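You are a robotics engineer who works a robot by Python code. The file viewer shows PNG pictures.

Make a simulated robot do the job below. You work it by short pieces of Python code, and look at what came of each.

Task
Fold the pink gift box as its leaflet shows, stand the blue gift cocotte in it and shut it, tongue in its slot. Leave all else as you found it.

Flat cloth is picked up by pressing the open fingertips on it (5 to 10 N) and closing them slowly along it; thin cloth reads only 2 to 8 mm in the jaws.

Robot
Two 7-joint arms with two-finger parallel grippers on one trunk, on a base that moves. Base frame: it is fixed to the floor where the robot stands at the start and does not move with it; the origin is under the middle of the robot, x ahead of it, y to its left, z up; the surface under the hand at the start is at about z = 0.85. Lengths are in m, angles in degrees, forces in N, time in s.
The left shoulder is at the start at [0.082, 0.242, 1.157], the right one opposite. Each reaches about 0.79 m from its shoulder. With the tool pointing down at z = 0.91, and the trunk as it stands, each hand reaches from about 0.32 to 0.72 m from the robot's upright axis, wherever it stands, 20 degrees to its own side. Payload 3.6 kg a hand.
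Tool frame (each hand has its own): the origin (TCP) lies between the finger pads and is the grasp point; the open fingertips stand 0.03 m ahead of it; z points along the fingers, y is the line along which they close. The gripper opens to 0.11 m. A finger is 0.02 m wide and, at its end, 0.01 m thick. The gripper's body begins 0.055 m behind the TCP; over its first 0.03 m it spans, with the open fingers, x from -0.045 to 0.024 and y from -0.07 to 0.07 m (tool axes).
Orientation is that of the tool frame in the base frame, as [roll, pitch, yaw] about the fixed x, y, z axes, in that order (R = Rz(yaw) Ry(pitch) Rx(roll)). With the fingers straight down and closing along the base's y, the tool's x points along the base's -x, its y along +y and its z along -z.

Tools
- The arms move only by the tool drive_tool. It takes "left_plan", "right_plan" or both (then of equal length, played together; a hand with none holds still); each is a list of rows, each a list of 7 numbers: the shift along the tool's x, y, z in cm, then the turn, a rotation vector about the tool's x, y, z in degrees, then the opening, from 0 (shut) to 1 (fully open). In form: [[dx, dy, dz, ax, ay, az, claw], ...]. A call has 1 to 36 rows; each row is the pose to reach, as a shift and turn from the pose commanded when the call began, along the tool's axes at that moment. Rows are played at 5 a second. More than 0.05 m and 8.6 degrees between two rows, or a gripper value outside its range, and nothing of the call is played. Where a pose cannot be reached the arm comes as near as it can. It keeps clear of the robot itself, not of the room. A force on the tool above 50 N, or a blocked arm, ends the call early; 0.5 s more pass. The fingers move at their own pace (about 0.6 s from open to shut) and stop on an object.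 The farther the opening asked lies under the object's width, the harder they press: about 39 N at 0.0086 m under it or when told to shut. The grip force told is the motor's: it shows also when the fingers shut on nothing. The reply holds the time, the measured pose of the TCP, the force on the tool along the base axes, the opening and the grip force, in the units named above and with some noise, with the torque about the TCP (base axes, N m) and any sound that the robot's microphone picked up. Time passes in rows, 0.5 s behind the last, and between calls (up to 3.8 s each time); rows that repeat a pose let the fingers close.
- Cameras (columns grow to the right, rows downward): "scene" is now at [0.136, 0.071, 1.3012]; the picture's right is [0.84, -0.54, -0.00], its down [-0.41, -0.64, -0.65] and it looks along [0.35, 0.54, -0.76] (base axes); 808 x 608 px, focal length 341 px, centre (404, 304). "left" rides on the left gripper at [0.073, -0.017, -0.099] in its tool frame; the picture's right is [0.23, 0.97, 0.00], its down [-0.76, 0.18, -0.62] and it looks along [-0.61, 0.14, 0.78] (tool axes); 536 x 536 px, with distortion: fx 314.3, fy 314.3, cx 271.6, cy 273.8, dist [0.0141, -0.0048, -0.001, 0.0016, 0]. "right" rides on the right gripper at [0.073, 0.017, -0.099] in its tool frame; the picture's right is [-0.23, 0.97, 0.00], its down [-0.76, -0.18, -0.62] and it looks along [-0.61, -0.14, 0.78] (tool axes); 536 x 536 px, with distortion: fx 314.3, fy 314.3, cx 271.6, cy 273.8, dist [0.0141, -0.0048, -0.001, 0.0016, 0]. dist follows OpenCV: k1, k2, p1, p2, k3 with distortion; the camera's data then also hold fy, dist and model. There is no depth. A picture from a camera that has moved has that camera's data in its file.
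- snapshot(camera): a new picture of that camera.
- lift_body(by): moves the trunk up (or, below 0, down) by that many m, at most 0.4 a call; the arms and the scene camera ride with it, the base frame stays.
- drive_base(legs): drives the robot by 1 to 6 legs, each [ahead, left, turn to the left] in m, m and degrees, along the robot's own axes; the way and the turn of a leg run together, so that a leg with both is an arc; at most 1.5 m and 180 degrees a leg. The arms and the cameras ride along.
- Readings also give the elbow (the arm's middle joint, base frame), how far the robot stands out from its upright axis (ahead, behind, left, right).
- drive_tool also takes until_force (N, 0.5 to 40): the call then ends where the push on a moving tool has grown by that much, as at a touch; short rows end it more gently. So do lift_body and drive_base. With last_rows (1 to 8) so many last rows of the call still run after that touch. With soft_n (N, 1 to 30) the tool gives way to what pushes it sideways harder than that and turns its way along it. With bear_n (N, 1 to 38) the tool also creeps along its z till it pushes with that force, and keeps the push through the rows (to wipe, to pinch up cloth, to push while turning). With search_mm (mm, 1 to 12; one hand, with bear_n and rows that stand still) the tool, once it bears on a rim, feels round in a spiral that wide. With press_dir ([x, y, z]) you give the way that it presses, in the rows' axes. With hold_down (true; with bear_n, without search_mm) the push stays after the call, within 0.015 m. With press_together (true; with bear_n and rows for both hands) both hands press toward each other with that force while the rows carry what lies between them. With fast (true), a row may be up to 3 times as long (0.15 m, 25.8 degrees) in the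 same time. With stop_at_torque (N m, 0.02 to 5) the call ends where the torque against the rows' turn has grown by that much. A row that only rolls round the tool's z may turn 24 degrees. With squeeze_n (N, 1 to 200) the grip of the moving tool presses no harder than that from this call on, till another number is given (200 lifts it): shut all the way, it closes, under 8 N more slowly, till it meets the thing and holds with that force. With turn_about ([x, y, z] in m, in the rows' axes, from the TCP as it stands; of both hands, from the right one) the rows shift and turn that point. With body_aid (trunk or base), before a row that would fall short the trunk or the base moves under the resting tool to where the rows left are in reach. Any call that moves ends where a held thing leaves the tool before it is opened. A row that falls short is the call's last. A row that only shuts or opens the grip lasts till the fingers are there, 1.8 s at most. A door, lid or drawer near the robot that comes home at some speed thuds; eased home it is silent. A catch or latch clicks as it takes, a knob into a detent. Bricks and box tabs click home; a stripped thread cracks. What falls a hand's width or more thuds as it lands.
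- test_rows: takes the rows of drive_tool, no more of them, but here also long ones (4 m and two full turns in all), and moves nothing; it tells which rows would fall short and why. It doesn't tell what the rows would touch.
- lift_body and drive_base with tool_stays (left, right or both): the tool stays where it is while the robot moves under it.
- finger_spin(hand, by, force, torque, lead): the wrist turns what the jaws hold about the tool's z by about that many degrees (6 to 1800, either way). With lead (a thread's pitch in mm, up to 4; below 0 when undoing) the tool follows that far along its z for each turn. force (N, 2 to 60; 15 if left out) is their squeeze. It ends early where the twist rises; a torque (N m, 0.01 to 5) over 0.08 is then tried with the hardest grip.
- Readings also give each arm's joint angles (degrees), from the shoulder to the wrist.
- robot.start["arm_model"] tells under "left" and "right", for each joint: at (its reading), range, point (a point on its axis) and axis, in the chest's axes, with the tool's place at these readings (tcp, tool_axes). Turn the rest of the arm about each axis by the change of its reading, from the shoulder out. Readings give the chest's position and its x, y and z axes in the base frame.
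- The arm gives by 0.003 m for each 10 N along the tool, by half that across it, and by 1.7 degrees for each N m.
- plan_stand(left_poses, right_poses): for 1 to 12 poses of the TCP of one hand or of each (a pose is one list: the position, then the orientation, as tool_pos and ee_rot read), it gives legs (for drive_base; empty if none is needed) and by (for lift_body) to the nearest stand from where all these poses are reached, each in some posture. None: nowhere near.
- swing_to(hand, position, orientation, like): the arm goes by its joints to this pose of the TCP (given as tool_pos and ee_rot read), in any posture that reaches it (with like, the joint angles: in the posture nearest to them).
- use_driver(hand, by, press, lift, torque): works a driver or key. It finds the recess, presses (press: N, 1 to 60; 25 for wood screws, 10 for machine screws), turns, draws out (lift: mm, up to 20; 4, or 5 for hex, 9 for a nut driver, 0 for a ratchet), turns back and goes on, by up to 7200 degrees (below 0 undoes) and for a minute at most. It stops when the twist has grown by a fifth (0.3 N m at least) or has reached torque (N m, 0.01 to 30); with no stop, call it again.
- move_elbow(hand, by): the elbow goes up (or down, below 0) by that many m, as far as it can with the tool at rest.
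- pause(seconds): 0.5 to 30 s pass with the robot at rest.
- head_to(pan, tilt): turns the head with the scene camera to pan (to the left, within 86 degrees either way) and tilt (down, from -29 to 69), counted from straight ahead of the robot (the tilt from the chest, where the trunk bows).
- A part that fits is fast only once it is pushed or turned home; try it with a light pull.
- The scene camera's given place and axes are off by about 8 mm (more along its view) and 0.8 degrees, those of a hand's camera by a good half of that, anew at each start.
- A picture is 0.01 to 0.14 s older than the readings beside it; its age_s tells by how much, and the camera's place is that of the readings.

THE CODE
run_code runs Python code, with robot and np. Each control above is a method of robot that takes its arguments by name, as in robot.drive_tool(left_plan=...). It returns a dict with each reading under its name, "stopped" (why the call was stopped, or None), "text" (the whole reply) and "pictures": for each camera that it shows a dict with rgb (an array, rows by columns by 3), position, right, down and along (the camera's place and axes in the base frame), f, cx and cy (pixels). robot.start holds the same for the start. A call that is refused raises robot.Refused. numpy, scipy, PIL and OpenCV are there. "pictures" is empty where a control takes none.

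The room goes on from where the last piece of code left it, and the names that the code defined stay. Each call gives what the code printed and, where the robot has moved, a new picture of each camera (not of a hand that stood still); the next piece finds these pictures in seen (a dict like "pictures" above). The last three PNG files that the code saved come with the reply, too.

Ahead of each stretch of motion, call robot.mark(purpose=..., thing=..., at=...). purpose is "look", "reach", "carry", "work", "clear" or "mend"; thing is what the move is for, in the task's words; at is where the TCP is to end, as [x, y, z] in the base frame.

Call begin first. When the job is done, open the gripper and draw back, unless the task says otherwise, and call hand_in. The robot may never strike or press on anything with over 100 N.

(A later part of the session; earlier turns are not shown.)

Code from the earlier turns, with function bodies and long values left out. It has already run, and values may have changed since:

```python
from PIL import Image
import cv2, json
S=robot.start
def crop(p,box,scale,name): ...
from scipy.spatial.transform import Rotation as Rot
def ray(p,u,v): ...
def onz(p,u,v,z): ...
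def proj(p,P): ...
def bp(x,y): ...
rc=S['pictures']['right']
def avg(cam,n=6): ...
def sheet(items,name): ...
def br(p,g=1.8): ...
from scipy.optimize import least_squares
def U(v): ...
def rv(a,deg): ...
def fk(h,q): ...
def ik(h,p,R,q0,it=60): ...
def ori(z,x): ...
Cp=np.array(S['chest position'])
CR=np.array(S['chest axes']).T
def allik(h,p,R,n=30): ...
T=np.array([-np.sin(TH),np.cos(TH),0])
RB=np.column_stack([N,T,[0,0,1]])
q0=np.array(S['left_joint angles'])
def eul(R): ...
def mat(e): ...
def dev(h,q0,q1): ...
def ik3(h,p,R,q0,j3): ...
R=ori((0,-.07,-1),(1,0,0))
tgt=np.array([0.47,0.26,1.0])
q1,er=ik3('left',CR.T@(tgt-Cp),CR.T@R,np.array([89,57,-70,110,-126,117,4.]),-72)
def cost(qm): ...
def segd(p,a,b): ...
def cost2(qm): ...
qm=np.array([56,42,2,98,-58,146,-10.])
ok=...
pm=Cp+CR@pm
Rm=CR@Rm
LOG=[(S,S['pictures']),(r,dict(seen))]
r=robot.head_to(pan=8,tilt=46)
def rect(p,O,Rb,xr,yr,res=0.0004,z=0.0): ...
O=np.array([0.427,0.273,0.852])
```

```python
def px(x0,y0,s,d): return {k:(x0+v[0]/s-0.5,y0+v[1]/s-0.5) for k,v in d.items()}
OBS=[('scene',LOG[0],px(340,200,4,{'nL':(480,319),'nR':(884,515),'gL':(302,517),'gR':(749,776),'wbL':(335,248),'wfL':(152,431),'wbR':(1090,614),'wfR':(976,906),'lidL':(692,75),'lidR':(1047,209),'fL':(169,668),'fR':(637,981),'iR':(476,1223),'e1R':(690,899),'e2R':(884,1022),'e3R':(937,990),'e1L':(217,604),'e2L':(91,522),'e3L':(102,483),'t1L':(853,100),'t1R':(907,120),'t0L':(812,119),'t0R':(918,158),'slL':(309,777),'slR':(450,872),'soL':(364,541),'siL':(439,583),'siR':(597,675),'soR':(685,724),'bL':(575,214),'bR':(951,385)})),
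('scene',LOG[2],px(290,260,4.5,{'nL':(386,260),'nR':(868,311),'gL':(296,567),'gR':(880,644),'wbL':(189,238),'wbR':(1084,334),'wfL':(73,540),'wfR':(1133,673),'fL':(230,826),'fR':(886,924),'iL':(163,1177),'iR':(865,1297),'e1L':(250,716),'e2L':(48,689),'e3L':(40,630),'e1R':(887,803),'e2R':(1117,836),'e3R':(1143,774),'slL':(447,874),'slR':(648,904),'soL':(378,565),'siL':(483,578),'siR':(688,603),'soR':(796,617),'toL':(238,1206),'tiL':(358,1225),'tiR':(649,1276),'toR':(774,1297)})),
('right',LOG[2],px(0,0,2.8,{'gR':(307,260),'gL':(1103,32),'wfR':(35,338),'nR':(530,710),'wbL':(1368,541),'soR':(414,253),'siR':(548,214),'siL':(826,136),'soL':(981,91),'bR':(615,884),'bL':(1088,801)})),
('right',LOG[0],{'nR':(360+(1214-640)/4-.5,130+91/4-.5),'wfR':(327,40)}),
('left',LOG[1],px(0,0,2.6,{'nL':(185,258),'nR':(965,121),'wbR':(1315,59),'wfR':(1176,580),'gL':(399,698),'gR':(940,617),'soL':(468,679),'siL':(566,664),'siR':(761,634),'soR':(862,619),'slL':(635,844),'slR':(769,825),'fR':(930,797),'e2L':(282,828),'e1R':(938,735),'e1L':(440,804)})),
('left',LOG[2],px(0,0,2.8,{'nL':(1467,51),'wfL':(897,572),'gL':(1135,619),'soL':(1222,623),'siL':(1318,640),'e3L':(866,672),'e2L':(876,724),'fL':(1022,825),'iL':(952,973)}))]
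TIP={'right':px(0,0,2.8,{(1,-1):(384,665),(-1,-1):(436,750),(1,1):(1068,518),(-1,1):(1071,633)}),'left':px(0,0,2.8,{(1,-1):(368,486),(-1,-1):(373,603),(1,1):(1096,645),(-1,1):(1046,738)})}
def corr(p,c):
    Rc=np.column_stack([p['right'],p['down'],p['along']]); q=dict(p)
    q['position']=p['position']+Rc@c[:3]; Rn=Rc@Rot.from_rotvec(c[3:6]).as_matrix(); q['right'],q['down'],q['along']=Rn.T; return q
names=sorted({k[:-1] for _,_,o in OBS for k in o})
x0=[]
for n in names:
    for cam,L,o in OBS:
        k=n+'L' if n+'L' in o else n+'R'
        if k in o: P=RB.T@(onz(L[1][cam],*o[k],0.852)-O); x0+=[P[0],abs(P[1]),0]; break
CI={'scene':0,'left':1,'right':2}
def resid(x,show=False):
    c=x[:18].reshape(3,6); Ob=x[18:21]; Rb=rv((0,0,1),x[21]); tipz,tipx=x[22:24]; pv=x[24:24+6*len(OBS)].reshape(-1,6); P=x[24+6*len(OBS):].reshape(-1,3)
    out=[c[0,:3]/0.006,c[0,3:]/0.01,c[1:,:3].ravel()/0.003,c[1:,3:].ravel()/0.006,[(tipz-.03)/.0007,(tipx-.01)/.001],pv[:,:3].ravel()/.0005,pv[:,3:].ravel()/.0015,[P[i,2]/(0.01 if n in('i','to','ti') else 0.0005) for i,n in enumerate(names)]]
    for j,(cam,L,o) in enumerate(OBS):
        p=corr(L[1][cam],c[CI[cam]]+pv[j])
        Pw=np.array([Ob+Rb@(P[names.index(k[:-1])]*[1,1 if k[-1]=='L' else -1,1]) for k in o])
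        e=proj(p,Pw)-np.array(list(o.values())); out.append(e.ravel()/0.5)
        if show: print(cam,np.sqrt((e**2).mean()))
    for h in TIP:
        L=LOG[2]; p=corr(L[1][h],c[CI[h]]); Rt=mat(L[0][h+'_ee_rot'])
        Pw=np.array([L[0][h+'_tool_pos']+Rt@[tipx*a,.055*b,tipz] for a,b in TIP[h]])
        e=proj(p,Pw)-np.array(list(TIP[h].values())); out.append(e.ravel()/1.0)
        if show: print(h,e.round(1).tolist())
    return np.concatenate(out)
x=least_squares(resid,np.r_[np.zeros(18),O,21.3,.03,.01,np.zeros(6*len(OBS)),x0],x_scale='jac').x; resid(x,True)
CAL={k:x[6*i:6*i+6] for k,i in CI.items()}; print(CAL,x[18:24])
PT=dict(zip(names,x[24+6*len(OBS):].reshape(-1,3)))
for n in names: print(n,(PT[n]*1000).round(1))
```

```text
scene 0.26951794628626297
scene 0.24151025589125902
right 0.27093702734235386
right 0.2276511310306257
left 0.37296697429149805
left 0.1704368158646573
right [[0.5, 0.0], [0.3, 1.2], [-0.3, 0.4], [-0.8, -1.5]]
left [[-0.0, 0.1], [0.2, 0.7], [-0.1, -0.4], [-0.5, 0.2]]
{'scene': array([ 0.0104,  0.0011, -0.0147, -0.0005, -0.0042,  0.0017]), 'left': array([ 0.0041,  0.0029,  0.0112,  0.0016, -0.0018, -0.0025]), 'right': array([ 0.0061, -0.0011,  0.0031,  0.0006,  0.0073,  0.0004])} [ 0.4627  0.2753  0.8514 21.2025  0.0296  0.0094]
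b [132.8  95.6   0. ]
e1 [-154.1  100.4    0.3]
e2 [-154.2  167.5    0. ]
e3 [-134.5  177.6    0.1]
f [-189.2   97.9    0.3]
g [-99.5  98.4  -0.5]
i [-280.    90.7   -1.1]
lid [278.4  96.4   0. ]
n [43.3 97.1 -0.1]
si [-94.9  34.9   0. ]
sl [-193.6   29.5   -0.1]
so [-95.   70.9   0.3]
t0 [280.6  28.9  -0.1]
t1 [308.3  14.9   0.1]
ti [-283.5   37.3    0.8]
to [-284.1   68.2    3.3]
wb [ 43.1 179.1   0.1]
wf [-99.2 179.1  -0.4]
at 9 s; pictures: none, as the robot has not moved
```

```python
RB=rv((0,0,1),x[21]); O=x[18:21]+RB@[-0.0281,0,0]; print(O)   # top face of the base, middle
N,T=RB[:,0],RB[:,1]
def cam(k,pics=None): return corr((pics or seen)[k],CAL[k])
from scipy.signal import find_peaks
from scipy.ndimage import gaussian_filter1d as gf
for nm,p in (('scene',cam('scene')),('right',cam('right')),('scene0',cam('scene',LOG[0][1]))):
    g=rect(p,O,RB,(-0.26,0.34),(0.073,0.088),0.0002)[:,:,0].mean(1)+rect(p,O,RB,(-0.26,0.34),(-0.088,-0.073),0.0002)[:,:,0].mean(1); g=gf(g,40)-gf(g,5)
    print(nm,'X',[round(340-0.2*i,1) for i in find_peaks(g,height=3)[0]])
    g=rect(p,O,RB,(-0.05,0.03),(-0.12,0.12),0.0002)[:,:,0].mean(0); g=gf(g,40)-gf(g,5)
    print(nm,'Y',[round(120-0.2*i,1) for i in find_peaks(g,height=2)[0]])
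Image.fromarray(np.hstack([rect(br(cam('scene'),1.4),O,RB,(-0.27,0.35),(-0.19,0.19),0.0005),rect(br(cam('scene',LOG[0][1]),1.4),O,RB,(-0.27,0.35),(-0.19,0.19),0.0005)])).save('a.png')
crop(br(rc,2),(480,140,536,280),9,'b.png')
# ---- motion helpers: poses are (tip point in box frame, orientation in box frame, opening in m)
ST=r; CMD={}
def meas(h,s=None):
    s=s or ST; R=RB.T@mat(s[h+'_ee_rot']); return RB.T@(np.array(s[h+'_tool_pos'])-O)+0.03*R[:,2],R,s[h+'_opening']
def sync(h,op=None):
    p,R,o=meas(h); CMD[h]=(p,R,CMD[h][2] if h in CMD and op is None else (op if op is not None else min(o,0.11)))
sync('left');sync('right')
def wtcp(w): return (O+RB@(np.array(w[0])-0.03*w[1][:,2]))
def mark(purpose,thing,w): robot.mark(purpose=purpose,thing=thing,at=wtcp(w).round(4).tolist())
def lerp(a,b,s): return (np.array(a[0])+(np.array(b[0])-a[0])*s, a[1]@Rot.from_rotvec(s*Rot.from_matrix(a[1].T@b[1]).as_rotvec()).as_matrix(), a[2]+(b[2]-a[2])*s)
def dist(a,b,v,w): return max(np.linalg.norm(wtcp(a)-wtcp(b))/v,np.linalg.norm(np.array(a[0])-b[0])/v,np.degrees(Rot.from_matrix(a[1].T@b[1]).magnitude())/w,abs(a[2]-b[2])/0.04,1e-6)
def path(start,ways,v=0.03,w=8.0,n=None):
    ws=[start]+list(ways); c=np.r_[0,np.cumsum([dist(a,b,v,w) for a,b in zip(ws,ws[1:])])]
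    n=n or max(1,int(np.ceil(c[-1]))); out=[]
    for t in np.linspace(0,c[-1],n+1)[1:]:
        i=min(np.searchsorted(c,t,side='left')-1,len(ws)-2); out.append(lerp(ws[i],ws[i+1],(t-c[i])/(c[i+1]-c[i])))
    return out
def rows(h,ps):
    p0,R0,_=CMD[h]; t0=p0-0.03*R0[:,2]
    return [np.r_[100*R0.T@(np.array(p)-0.03*R[:,2]-t0),Rot.from_matrix(R0.T@R).as_rotvec(degrees=True),np.clip(o/0.11,0,1)].tolist() for p,R,o in ps]
def force(h,s=None): return RB.T@np.array((s or ST)[h+'_ft_force'])
STD=('time','left_','right_','trunk travel','robot x','stands out','chest','head pan')
def rep(hs=('left','right')):
    print('t',ST['time'],'stopped:',ST['stopped'],[l for l in ST['text'].split('\n') if not l.startswith(STD)])
    for h in hs:
        p,R,o=meas(h); print('  ',h,'tip',(p*1000).round(1),'z',R[:,2].round(2),'op',o,'F',force(h).round(1),'M',(RB.T@ST[h+'_moment']).round(2),'q',np.round(ST[h+'_joint angles']).astype(int))
def go(left=None,right=None,**kw):
    global ST
    P={h:p for h,p in (('left',left),('right',right)) if p is not None}
    ST=robot.drive_tool(**{h+'_plan':rows(h,p) for h,p in P.items()},**kw)
    for h,p in P.items():
        CMD[h]=(np.array(p[-1][0],float),p[-1][1],p[-1][2])
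        if ST['stopped'] or 'bear_n' in kw or 'soft_n' in kw: sync(h)
    if ST['pictures']: LOG.append((ST,ST['pictures']))
    rep(); return ST
def test(left=None,right=None):
    print(robot.test_rows(**{h+'_plan':rows(h,p) for h,p in (('left',left),('right',right)) if p is not None})['text'])
def simq(h,ps,q=None,every=1):
    Cp=np.array(ST['chest position']); CR=np.array(ST['chest axes']).T; q=ST[h+'_joint angles'] if q is None else q
    for i,w in enumerate(ps):
        q,e=ik(h,CR.T@(wtcp(w)-Cp),CR.T@RB@w[1],q,it=14)
        if i%every==0 or i==len(ps)-1 or e>0.002: print(i,(np.array(w[0])*1000).round(),q.round(),'el',(RB.T@(Cp+CR@fk(h,q)[2][3]-O)).round(2),'ERR %.3f'%e if e>0.002 else '')
    return q
FW=(1,0,0)
holdR=(np.array([0.0,-0.04,0.012]),ori((0,.3,-1),FW),0.0)
mid=(np.array([0.0,-0.04,0.09]),ori((0,.1,-1),(0,1,0)),0.05)
pr=path(CMD['right'],[mid,holdR]); simq('right',pr,every=4); test(right=pr)
```

```text
[0.4365 0.2652 0.8514]
scene X [np.float64(318.4), np.float64(308.8), np.float64(272.8), np.float64(243.0), np.float64(226.2), np.float64(219.2), np.float64(191.8), np.float64(160.8), np.float64(128.8), np.float64(125.6), np.float64(115.4), np.float64(103.8), np.float64(74.4), np.float64(-7.4), np.float64(-15.2), np.float64(-77.8), np.float64(-161.0), np.float64(-171.0), np.float64(-251.8)]
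scene Y [np.float64(95.8), np.float64(-96.0)]
right X [np.float64(227.6), np.float64(161.0), np.float64(74.4), np.float64(-7.6), np.float64(-83.0), np.float64(-120.2)]
right Y [np.float64(95.0), np.float64(-96.8)]
scene0 X [np.float64(309.0), np.float64(276.2), np.float64(260.4), np.float64(252.8), np.float64(245.4), np.float64(237.6), np.float64(230.0), np.float64(214.8), np.float64(207.4), np.float64(199.8), np.float64(192.2), np.float64(184.4), np.float64(159.6), np.float64(122.6), np.float64(100.0), np.float64(73.2), np.float64(52.6), np.float64(-8.4), np.float64(-16.4), np.float64(-46.8), np.float64(-78.8), np.float64(-162.0), np.float64(-172.0), np.float64(-229.2), np.float64(-239.4), np.float64(-249.0), np.float64(-252.4)]
scene0 Y [np.float64(95.8), np.float64(-96.2)]
0 [-12.  -4. 128.] [ 116.    8. -104.   85. -101.   96. -128.] el [-0.12 -0.27  0.39] 
4 [ -7. -18. 114.] [ 113.   11. -102.   87. -103.   95.  -97.] el [-0.11 -0.29  0.37] 
8 [ -3. -32.  99.] [ 110.   15. -101.   89. -106.   93.  -65.] el [-0.11 -0.31  0.35] 
12 [  0. -40.  80.] [ 106.   18. -100.   90. -107.   91.  -34.] el [-0.11 -0.33  0.33] 
16 [  0. -40.  53.] [ 101.   20.  -98.   91. -108.   86.   -4.] el [-0.12 -0.34  0.31] 
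20 [  0. -40.  26.] [  96.   23.  -97.   92. -110.   81.   29.] el [-0.12 -0.35  0.28] 
22 [  0. -40.  12.] [  94.   24.  -96.   93. -112.   78.   46.] el [-0.12 -0.36  0.27] 
right hand would fall short: row 23 (row 23: joint 7 at its end (1 is at the shoulder); short by 0.003 m and 124.0 degrees; another posture of the arm reaches the last pose; with body_aid the robot looks for a place from which the rows are in reach)
at 9 s; pictures: scene, a.png, b.png
```

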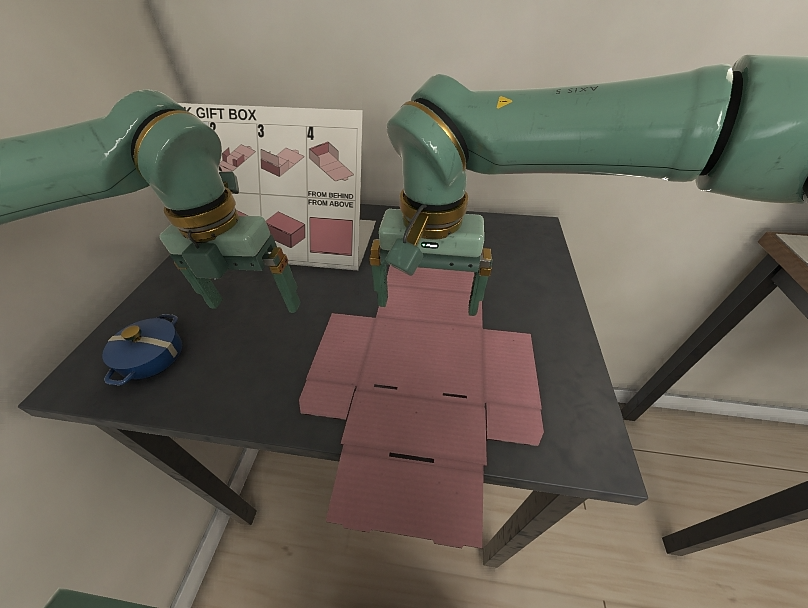

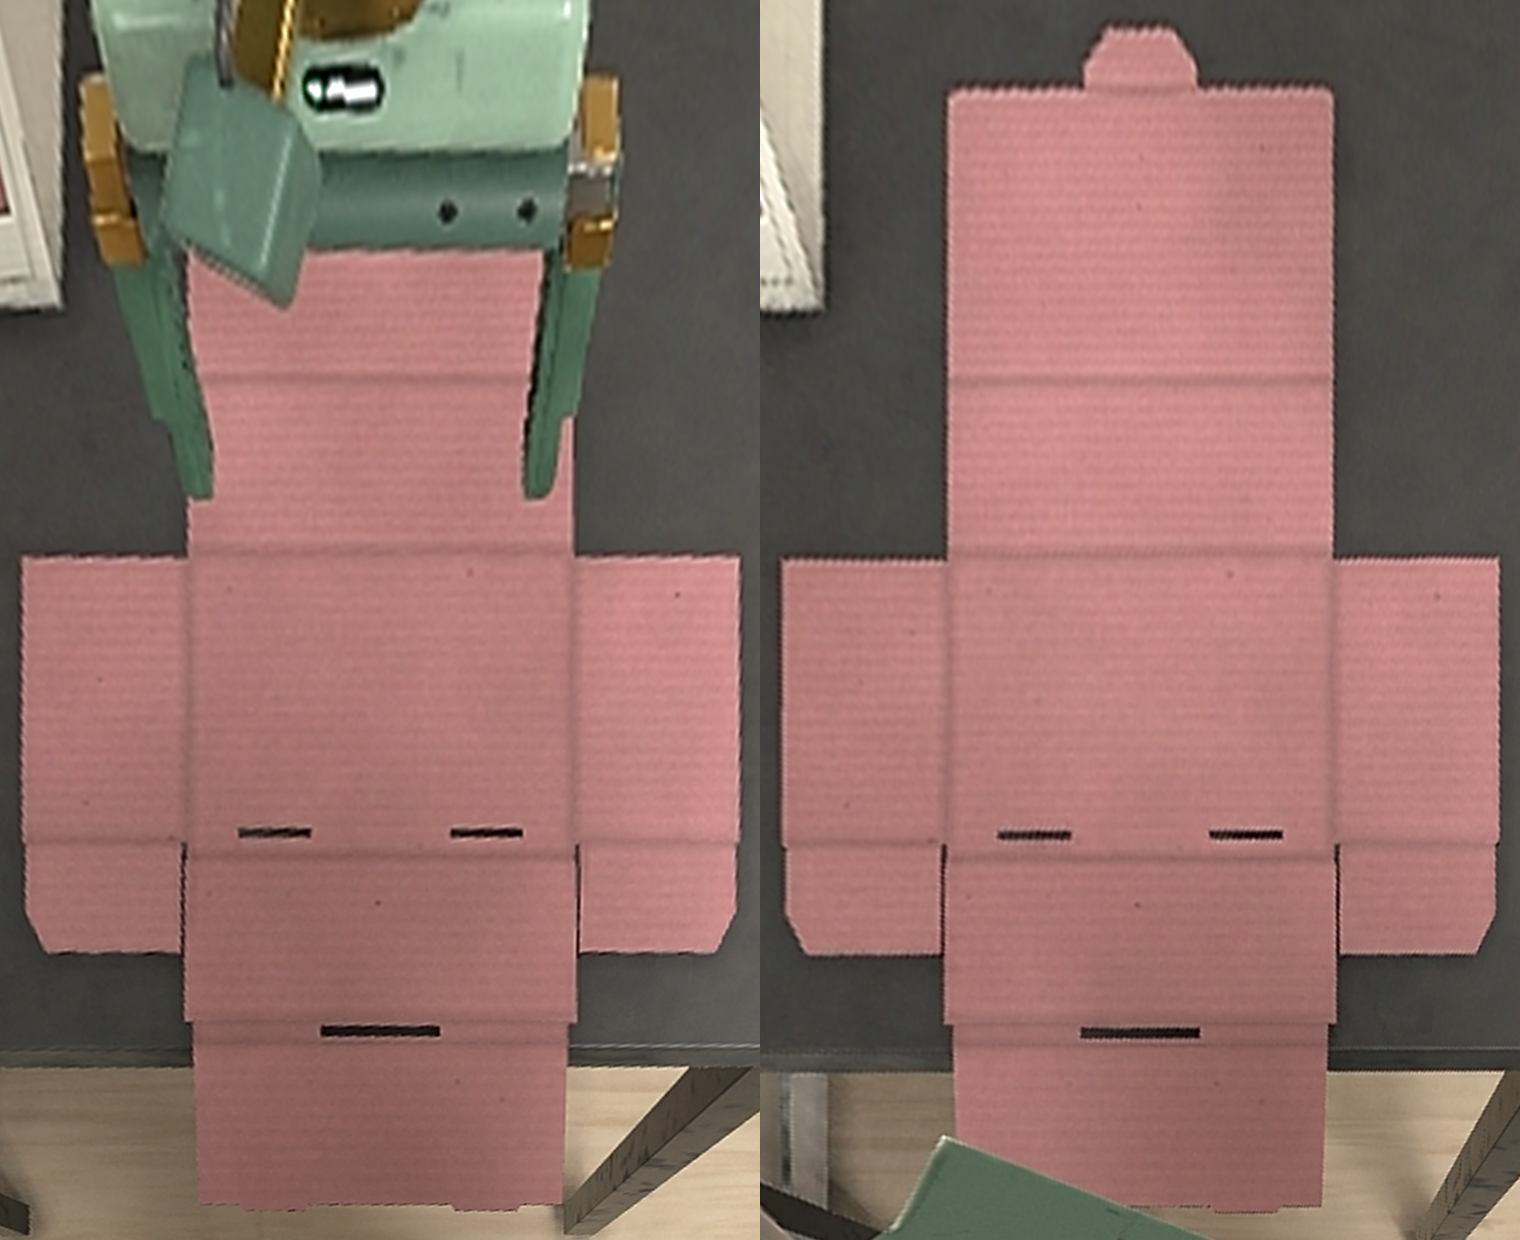

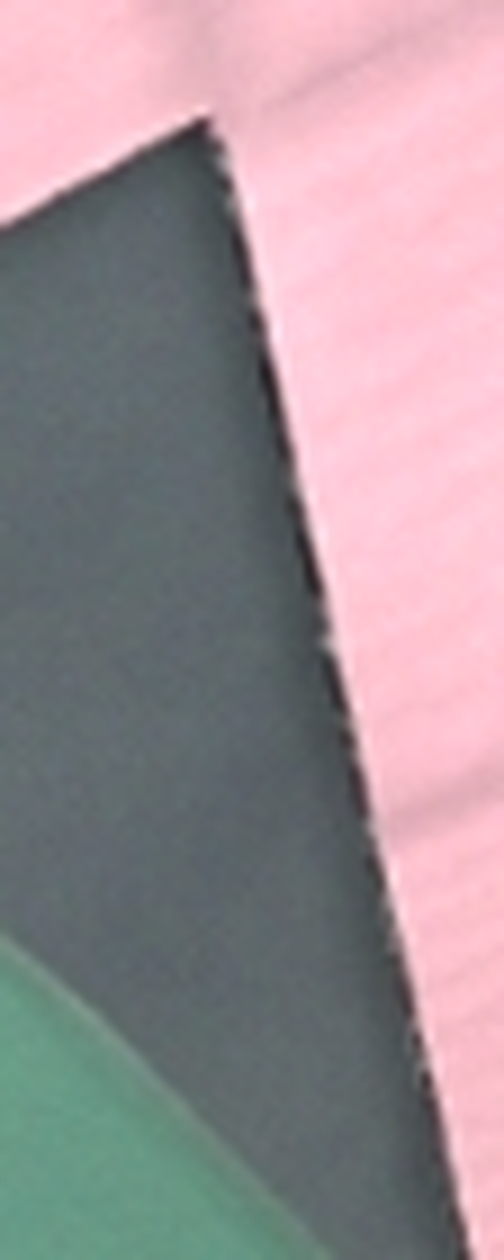

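```python
def rows(h,ps):
    p0,R0,_=CMD[h]; t0=p0-0.03*R0[:,2]; out=[]; last=np.zeros(3)
    for p,R,o in ps:
        v=Rot.from_matrix(R0.T@R).as_rotvec(degrees=True)
        if np.linalg.norm(v-last)>180: v=v-360*U(v)
        last=v; out.append(np.r_[100*R0.T@(np.array(p)-0.03*R[:,2]-t0),v,np.clip(o/0.11,0,1)].tolist())
    return out
def at(pt,R,op,off=(0,0,0)): return (np.array(pt,float)-R@np.array(off,float),R,op)
sd=lambda a:np.sin(np.radians(a)); cd=lambda a:np.cos(np.radians(a))
RL=ori((0,-sd(4),-cd(4)),FW); OP=0.08
holdR=(np.array([0.0,-0.035,0.008]),ori((0,.3,-1),FW),0.0)
pr=path(CMD['right'],[mid,holdR],w=8.4)
hl=at((-0.01,0.185,0.006),RL,OP,(0,-OP/2,0))
pl=path(CMD['left'],[hl],n=len(pr))
test(left=pl,right=pr)
mark('reach','pink gift box: floor and left side wall',hl)
go(left=pl,right=pr)
```

```text
every row is in reach
t 14.0 stopped: None ["left joints allow a turn about the tool's z of: [210.0, -160.0]", "right joints allow a turn about the tool's z of: [150.0, -220.0]"]
   left tip [ -8.9 144.9   9.2] z [ 0.   -0.07 -1.  ] op 0.0801 F [ 0.3 -0.3  0.5] M [-0.02 -0.02  0.  ] q [  91   40  -92  102 -126   96   34]
   right tip [  0.3 -35.7   8.7] z [-0.    0.28 -0.96] op 0.0001 F [-0.3 -0.5 -0.2] M [ 0.02 -0.02  0.02] q [  88   24  -89   93 -120   85   44]
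at 14 s; pictures: scene, right, left
```

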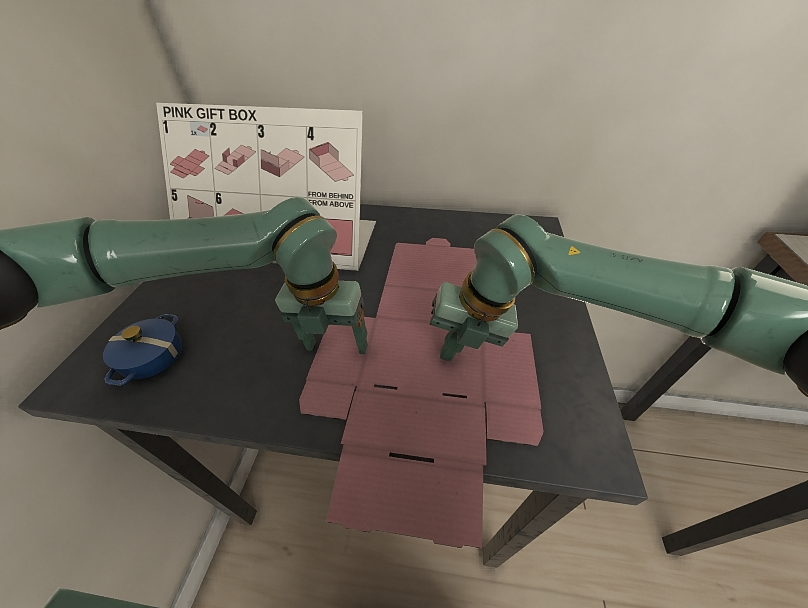

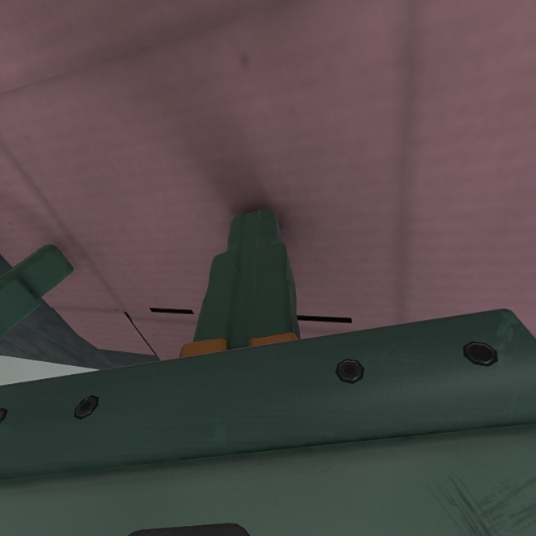

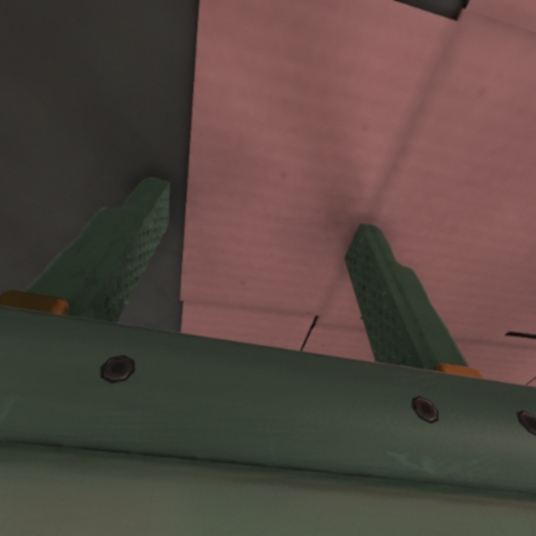

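```python
crop(seen['scene'],(150,95,370,205),6.5,'a.png')
def sh(w,d,op=None): return (np.array(w[0])+d,w[1],w[2] if op is None else op)
def pdir(h,d): return (CMD[h][1].T@U(d)).tolist()
mark('work','pink gift box: hold its floor down',sh(CMD['right'],[0,0,-.006]))
go(right=[CMD['right']]*5,bear_n=15,hold_down=True,press_dir=pdir('right',(0,0,-1)))
w=sh(CMD['left'],[0,-0.002,-0.012]); mark('reach','pink gift box: left side wall edge',w)
go(left=path(CMD['left'],[w],v=0.0013),until_force=2.0)
p,R_,o=meas('left'); print('pad edge',p+R_@[0,-o/2,0])
```

```text
t 15.2 stopped: None ["right joints allow a turn about the tool's z of: [150.0, -220.0]"]
   left tip [-10.  144.8   8. ] z [ 0.   -0.07 -1.  ] op 0.0801 F [-0.2 -0.2 -0.5] M [ 0.    0.   -0.01] q [  91   40  -92  102 -126   96   34]
   right tip [  1.3 -36.3   2.6] z [ 0.    0.28 -0.96] op 0.0001 F [-2.2 -0.4 15.8] M [-0.08  0.09 -0.01] q [  87   23  -89   92 -120   84   44]
t 17.4 stopped: stopped in row 9 (left hand): the force on the tool changed by as much as was asked; the commanded pose now lies on the row's line, as far along as the tool got ["left joints allow a turn about the tool's z of: [210.0, -160.0]", "stopped in row 9 (left hand): the force on the tool changed by as much as was asked; the commanded pose now lies on the row's line, as far along as the tool got"]
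   left tip [ -9.4 141.2   2.1] z [ 0.   -0.07 -1.  ] op 0.08 F [ 0.2 -0.7  0.7] M [ 0.03 -0.04 -0.01] q [  90   39  -93  102 -126   95   34]
   right tip [  1.3 -36.3   2.7] z [ 0.    0.28 -0.96] op 0.0001 F [-2.3 -0.3 13.2] M [-0.05  0.05  0.  ] q [  87   23  -89   92 -120   84   44]
pad edge [-0.0093  0.1811 -0.0008]
at 17 s; pictures: scene, right, left, a.png
```

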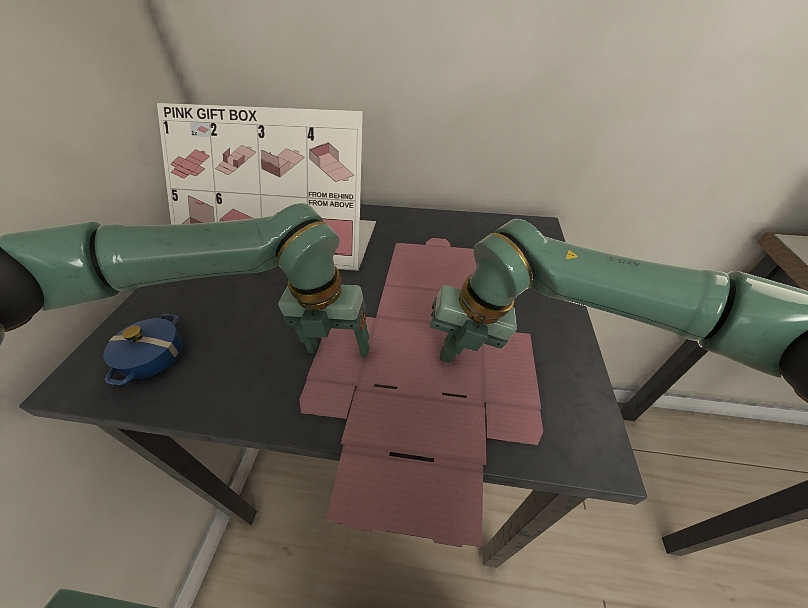

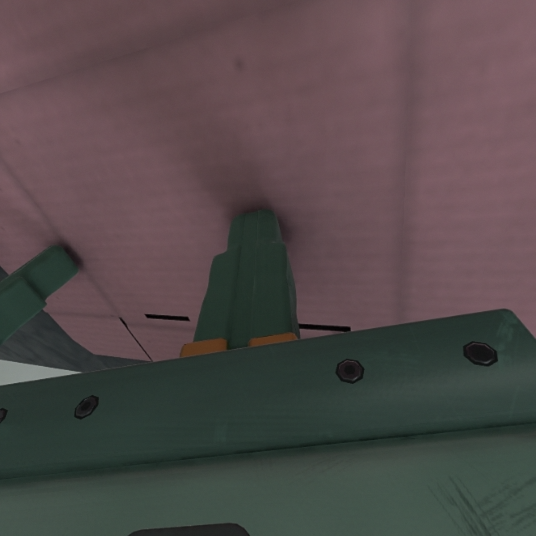

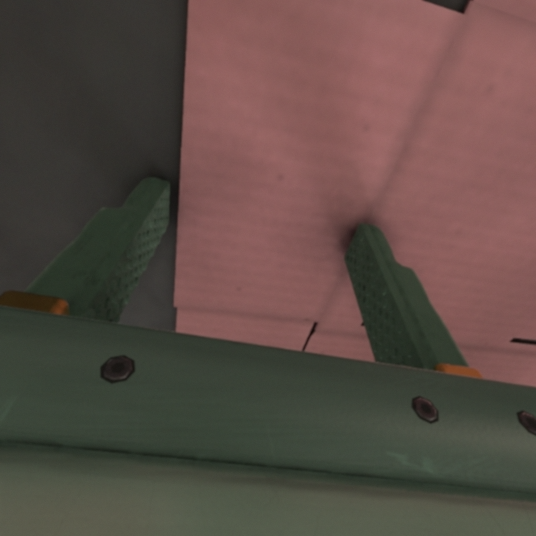

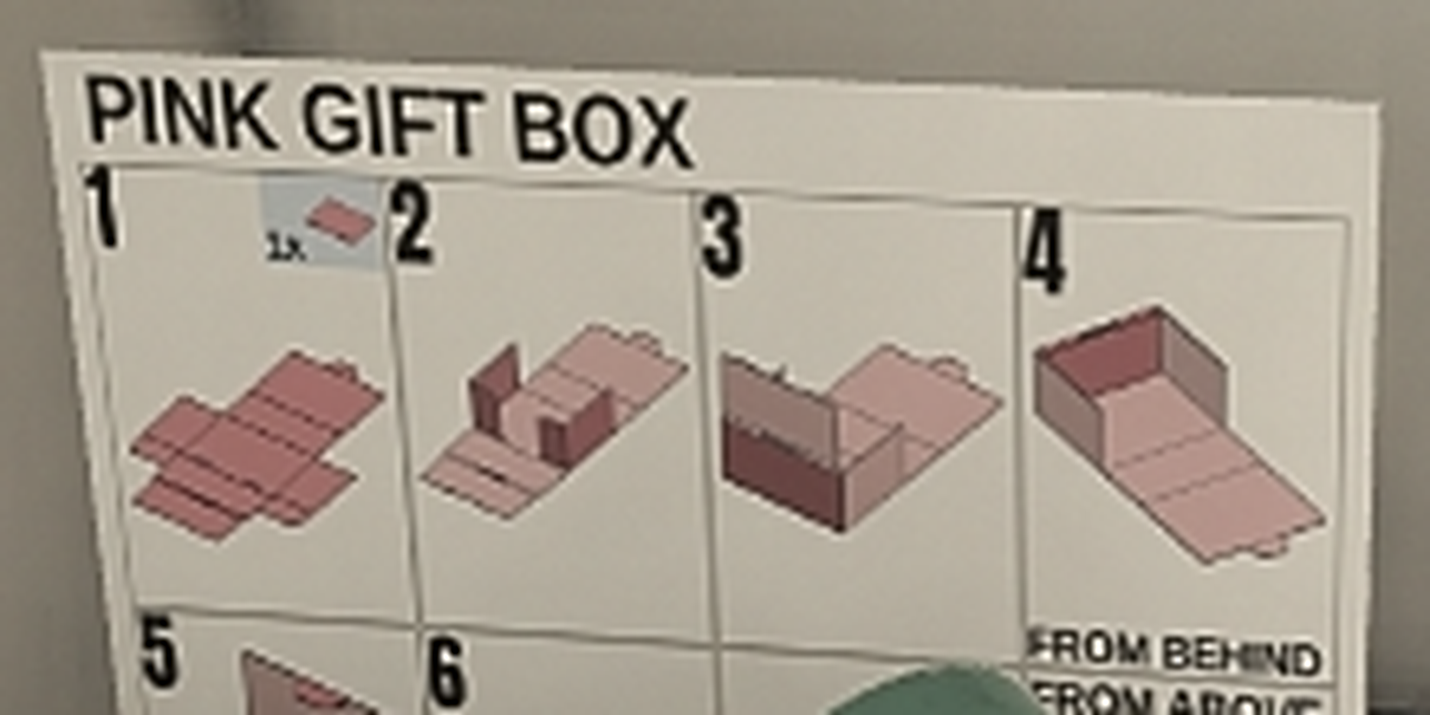

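```python
BX=dict(x=0,y=0,z=0,yaw=0,pitch=0,roll=0,L=0,R=0,eL=0,eR=0,F=0,r1=0,r2=0,B=0,lid=0,tg=0)
HZ=-0.5
def H(pt,ax,a):
    M=np.eye(4); M[:3,:3]=rv(ax,a); M[:3,3]=np.array(pt)-M[:3,:3]@pt; return M
def frames(b):
    G=H((0,0,0),(0,0,1),b['yaw'])@H((0,0,0),(0,1,0),b['pitch'])@H((0,0,0),(1,0,0),b['roll']); G[:3,3]=[b['x'],b['y'],b['z']]; F={'base':G}
    for s,k in ((1,'L'),(-1,'R')):
        F[k]=G@H((0,96*s,HZ),(s,0,0),b[k]); F['e'+k]=F[k]@H((-71.3,0,HZ),(0,1,0),b['e'+k])
    F['F']=G@H((-78,0,HZ),(0,1,0),b['F']); F['r1']=F['F']@H((-161,0,HZ),(0,1,0),b['r1']); F['r2']=F['r1']@H((-171.3,0,HZ),(0,1,0),b['r2'])
    F['B']=G@H((74,0,HZ),(0,-1,0),b['B']); F['lid']=F['B']@H((160.6,0,HZ),(0,-1,0),b['lid']); F['tg']=F['lid']@H((308.5,0,HZ),(0,-1,0),b['tg'])
    return F
def rc_(x0,x1,y0,y1): return [(x0,y0),(x1,y0),(x1,y1),(x0,y1)]
POLY=[('base',rc_(-78,74,-96,96)),('base',rc_(-69,-64.8,35,71)),('base',rc_(-69,-64.8,-71,-35)),('F',rc_(-161,-78,-98,98)),('r1',rc_(-171.3,-161,-94.5,94.5)),('r1',rc_(-168.2,-162.8,-29.5,29.5)),
 ('r2',[(-171.3,94.5),(-252,90.7),(-252,68.5),(-255.5,68),(-255.5,37.5),(-252,37),(-252,-37),(-255.5,-37.5),(-255.5,-68),(-252,-68.5),(-252,-90.7),(-171.3,-94.5)]),('B',rc_(74,160.6,-96.4,96.4)),('lid',rc_(160.6,307.5,-96.4,96.4)),('tg',[(308.5,28),(318,28),(336.4,15),(336.4,-15),(318,-28),(308.5,-28)])]
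for s,k in ((1,'L'),(-1,'R')): POLY+=[(k,rc_(-71.3,71.3,96*s,179.1*s)),('e'+k,[(-71.3,100*s),(-126,100.4*s),(-126,167.5*s),(-106.4,177.6*s),(-71.3,177.6*s)])]
def bpt(F,k,x,y,z=0): return (F[k]@[x,y,z,1])[:3]/1000
def W_(P): return O+np.array(P)@RB.T
def overlay(k,box,s,b=None,g=1.5,pics=None,only=None):
    p=cam(k,pics); F=frames(b or BX)
    im=np.array(Image.fromarray(br(p,g)['rgb']).crop(box).resize((int((box[2]-box[0])*s),int((box[3]-box[1])*s)),Image.BICUBIC))
    for n,pl_ in POLY:
        if only is not None and n not in only: continue
        P=np.array([bpt(F,n,*q) for q in pl_+pl_[:1]]); P=np.concatenate([np.linspace(a,b_,12) for a,b_ in zip(P,P[1:])]); Pw=W_(P)
        d=Pw-p['position']; ok=(d@p['along'])/np.linalg.norm(d,axis=1)>0.5
        uv=((proj(p,Pw)+.5-box[:2])*s-.5)*16
        for i in range(len(P)-1):
            if ok[i] and ok[i+1]: cv2.line(im,tuple(int(v) for v in uv[i]),tuple(int(v) for v in uv[i+1]),(255,255,0),1,cv2.LINE_AA,4)
    return im
def save(name,*ims):
    o=np.zeros((max(i.shape[0] for i in ims),sum(i.shape[1] for i in ims),3),np.uint8); x_=0
    for i in ims: o[:i.shape[0],x_:x_+i.shape[1]]=i; x_+=i.shape[1]
    Image.fromarray(o).save(name)
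mark('work','pink gift box: fold the left side wall up',sh(CMD['left'],[0,-.02,.05]))
go(left=[CMD['left']]*4,bear_n=5,press_dir=pdir('left',(0,-1,0)))
p,R_,o=meas('left'); print('pad edge',p+R_@[0,-o/2,0])
save('a.png',overlay('left',(60,100,400,380),4,pics=ST['pictures']))
```

```text
t 18.5 stopped: None ["left joints allow a turn about the tool's z of: [210.0, -160.0]"]
   left tip [-10.1 139.2   1.9] z [ 0.   -0.07 -1.  ] op 0.0805 F [0.3 1.4 1. ] M [0.07 0.02 0.01] q [  90   39  -93  102 -126   95   35]
   right tip [  1.3 -36.3   2.7] z [ 0.    0.28 -0.96] op 0.0001 F [-1.9 -2.3 15.1] M [-0.09  0.09  0.02] q [  87   23  -89   92 -120   84   44]
pad edge [-0.01    0.1794 -0.001 ]
at 18 s; pictures: scene, left, a.png
```

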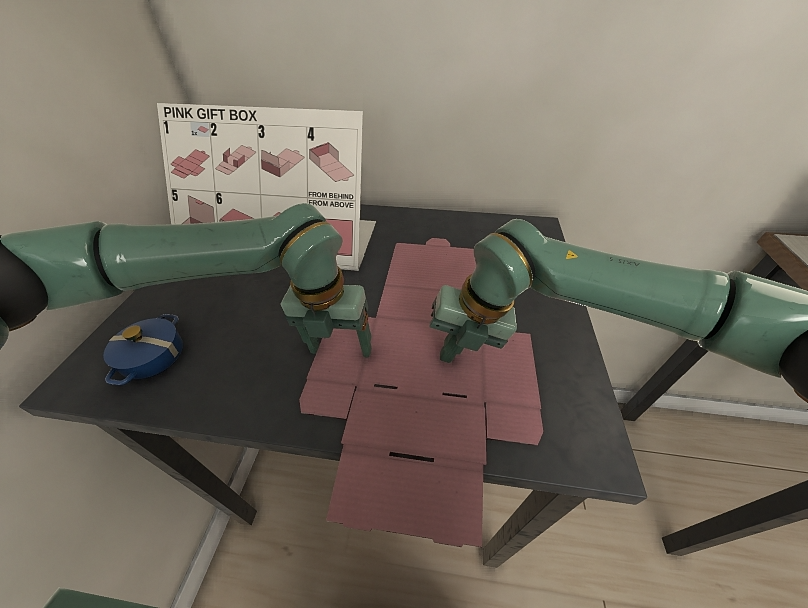

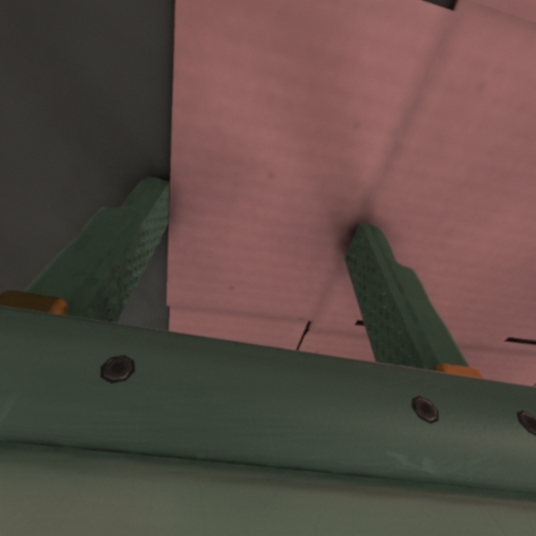

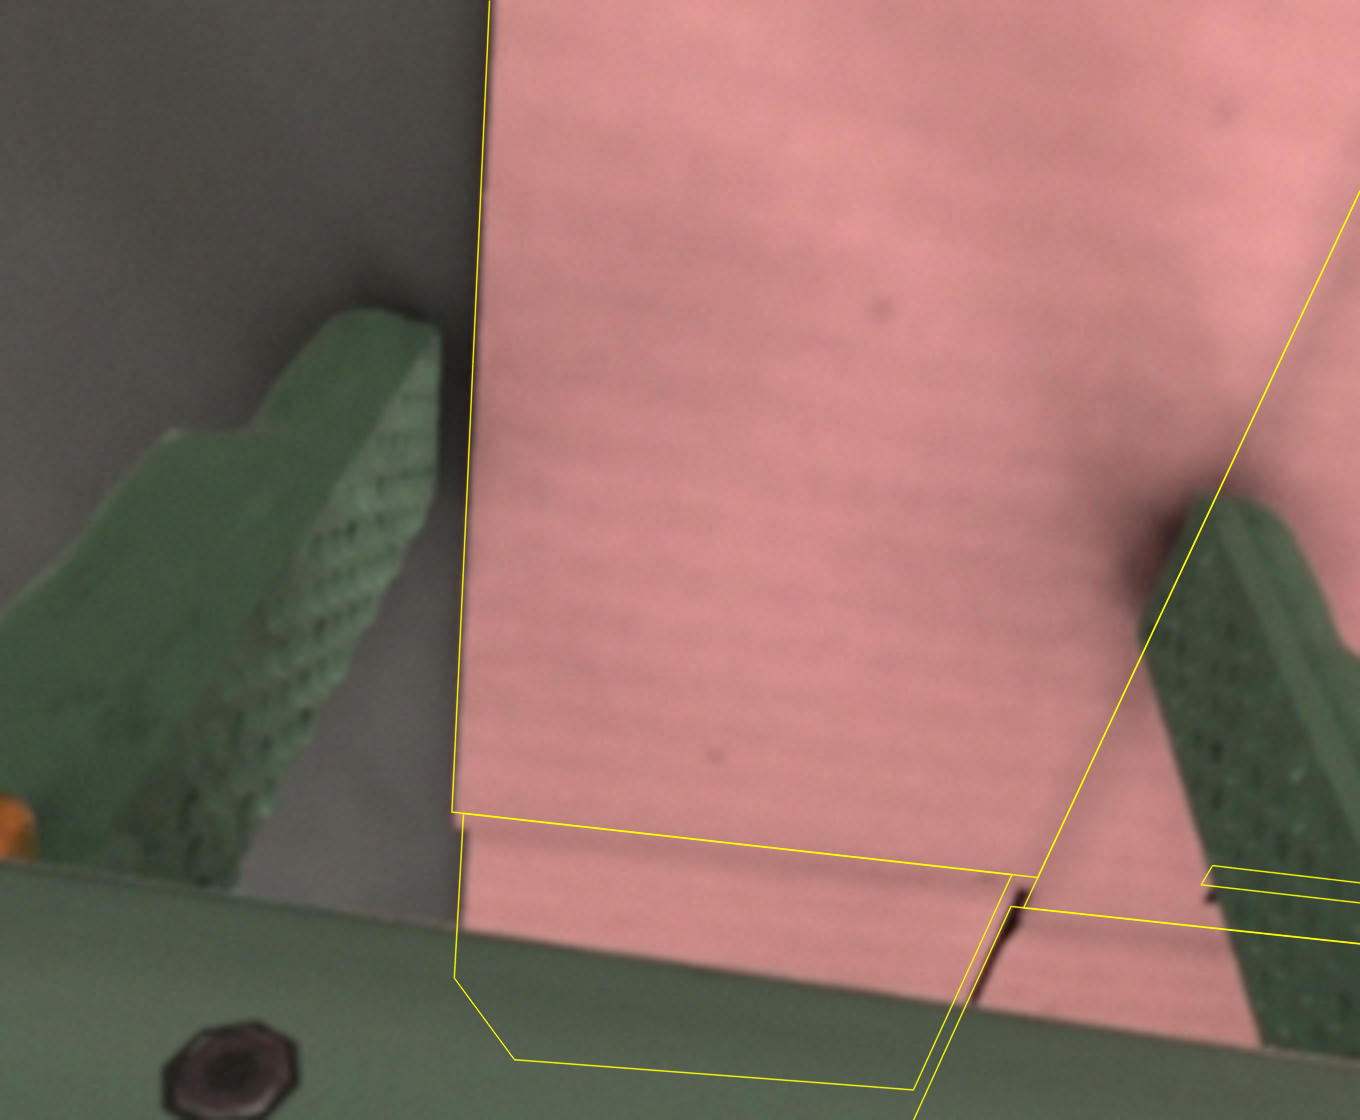

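```python
def snap(*ks):
    global PIC,ST
    PIC={}
    for k in ks or ('scene','left','right'): PIC[k]=robot.snapshot(camera=k)['pictures'][k]
    LOG.append((ST,PIC)); return PIC
w0=CMD['left']
pl=[sh(w0,[0,-0.083*(1-cd(a)),0.083*sd(a)]) for a in (0,0,0,1,3,6,10,15,20,25,30,34)]
go(left=pl,bear_n=6,press_dir=pdir('left',(0,-1,0)))
p,R_,o=meas('left'); print('pad edge',p+R_@[0,-o/2,0])
```

```text
t 21.4 stopped: None ["left joints allow a turn about the tool's z of: [210.0, -160.0]"]
   left tip [ -9.2 119.7  48.7] z [ 0.   -0.07 -1.  ] op 0.0804 F [-0.3  0.  -0.9] M [-0.04  0.01 -0.04] q [  95   36  -91  103 -124  100   35]
   right tip [  1.3 -36.2   2.8] z [ 0.    0.28 -0.96] op 0.0001 F [-1.9 -2.7 14.6] M [-0.05  0.1   0.02] q [  87   24  -89   92 -120   84   44]
pad edge [-0.0091  0.1598  0.0458]
at 21 s; pictures: scene, left
```

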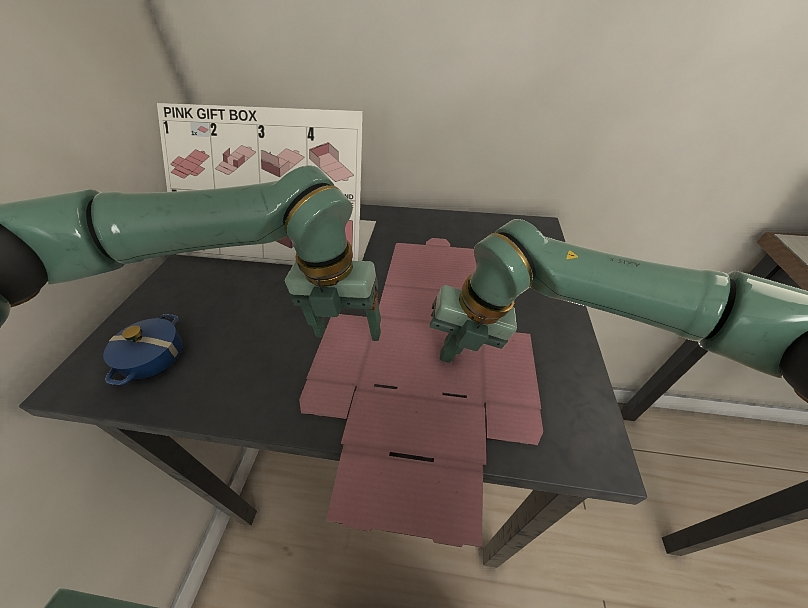

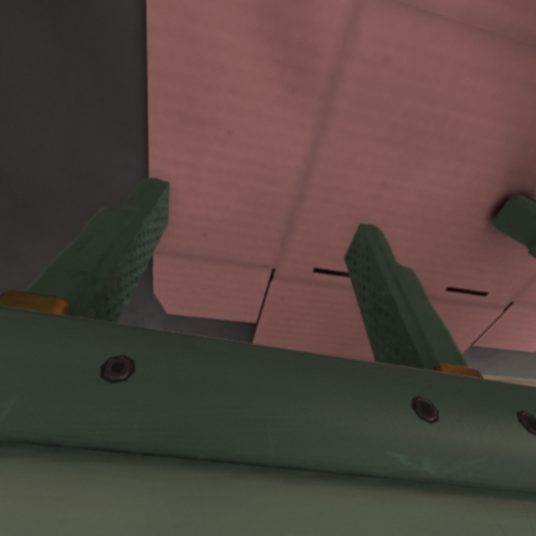

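```python
from scipy.ndimage import map_coordinates, gaussian_filter
def pinkness(p):
    a=p['rgb'].astype(float); return gaussian_filter(a[...,0]-0.8*a[...,1],0.6)
def fit(free,edges,cams,b=None,pics=None,rad=6,it=4,quiet=False,thr=2.5):
    b=dict(b or BX); ims={k:pinkness((pics or seen)[k]) for k in cams}
    loc=[(n,np.array(a)+(np.array(c)-a)*s,U(np.array(c,float)-a)) for n,a,c in edges for s in np.linspace(.08,.92,max(4,int(np.linalg.norm(np.array(c)-a)/5)))]
    for itn in range(it):
        F=frames(b); ob=[]
        P=W_([bpt(F,n,*q) for n,q,t in loc]); P2=W_([bpt(F,n,*(q+t)) for n,q,t in loc])
        for k in cams:
            p=cam(k,pics); uv=proj(p,P); tt=proj(p,P2)-uv; nn=np.stack([-tt[:,1],tt[:,0]],1); nn/=np.linalg.norm(nn,axis=1)[:,None]
            r_=max(2.5,rad/(1+itn*0.7)); ss=np.arange(-r_,r_+.01,.25); hh,ww=ims[k].shape
            for i in range(len(loc)):
                if not(5<uv[i,0]<ww-5 and 5<uv[i,1]<hh-5) or (P[i]-p['position'])@p['along']<0.02: continue
                q=uv[i]+ss[:,None]*nn[i]; col=p['rgb'][np.clip(q[:,1].round().astype(int),0,hh-1),np.clip(q[:,0].round().astype(int),0,ww-1)].astype(float)
                if ((col[:,1]>1.22*col[:,0]+2)).mean()>0.15: continue
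                g=np.abs(np.gradient(gf(map_coordinates(ims[k],[q[:,1],q[:,0]],order=1,mode='nearest'),2)))*4; j=g.argmax()
                if g[j]>thr and 1<j<len(ss)-2: ob.append((k,i,q[j],nn[i]))
        def f(v):
            F=frames({**b,**dict(zip(free,v))}); P=W_([bpt(F,n,*q) for n,q,t in loc]); uv={k:proj(cam(k,pics),P) for k in cams}
            return np.r_[[(uv[k][i]-q)@n for k,i,q,n in ob],0.01*(v-v0)]
        v0=np.array([b[k] for k in free],float); s=least_squares(f,v0,loss='cauchy',f_scale=0.7,diff_step=None); b.update(zip(free,map(float,s.x)))
    if not quiet: print(cams,{k:round(b[k],1) for k in free},'n',len(ob),'med',np.median(np.abs(s.fun)).round(2))
    return b
E={}
for s,k in ((1,'L'),(-1,'R')):
    E[k]=[(k,(-71.3,179.1*s),(71.3,179.1*s)),(k,(71.3,98*s),(71.3,179.1*s))]
    E['e'+k]=[('e'+k,(-126,100.4*s),(-126,167.5*s)),('e'+k,(-126,167.5*s),(-106.4,177.6*s)),('e'+k,(-106.4,177.6*s),(-71.3,177.6*s))]
E['B']=[('B',(76,96.4*s),(160,96.4*s)) for s in (1,-1)]
E['lid']=[('lid',(161,96.4*s),(305,96.4*s)) for s in (1,-1)]+[('lid',(307.5,32*s),(307.5,94*s)) for s in (1,-1)]
E['F']=[('F',(-130,98*s),(-161,98*s)) for s in (1,-1)]
E['r2']=[('r2',(-172,94.5*s),(-252,90.7*s)) for s in (1,-1)]+[('r2',(-252,-36),(-252,36))]+[('r2',(-252,70*s),(-252,90*s)) for s in (1,-1)]
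allE=sum([E[k] for k in ('L','R','eL','eR','B','lid','F')],[])
fit(['x','y','yaw','L','R'],allE,['scene'],pics=LOG[2][1])
b=fit(['x','y','yaw','L','R'],allE,['scene'])
b=fit(['x','y','L'],allE,['left'],b=b)
save('a.png',overlay('left',(60,0,536,380),3))
```

```text
['scene'] {'x': 0.2, 'y': 0.0, 'yaw': 0.0, 'L': 0.1, 'R': 0.5} n 200 med 0.03
['scene'] {'x': 0.2, 'y': 0.0, 'yaw': -0.0, 'L': 0.2, 'R': 0.6} n 213 med 0.02
['left'] {'x': -4.3, 'y': -0.4, 'L': 0.6} n 61 med 0.24
at 21 s; pictures: a.png
```

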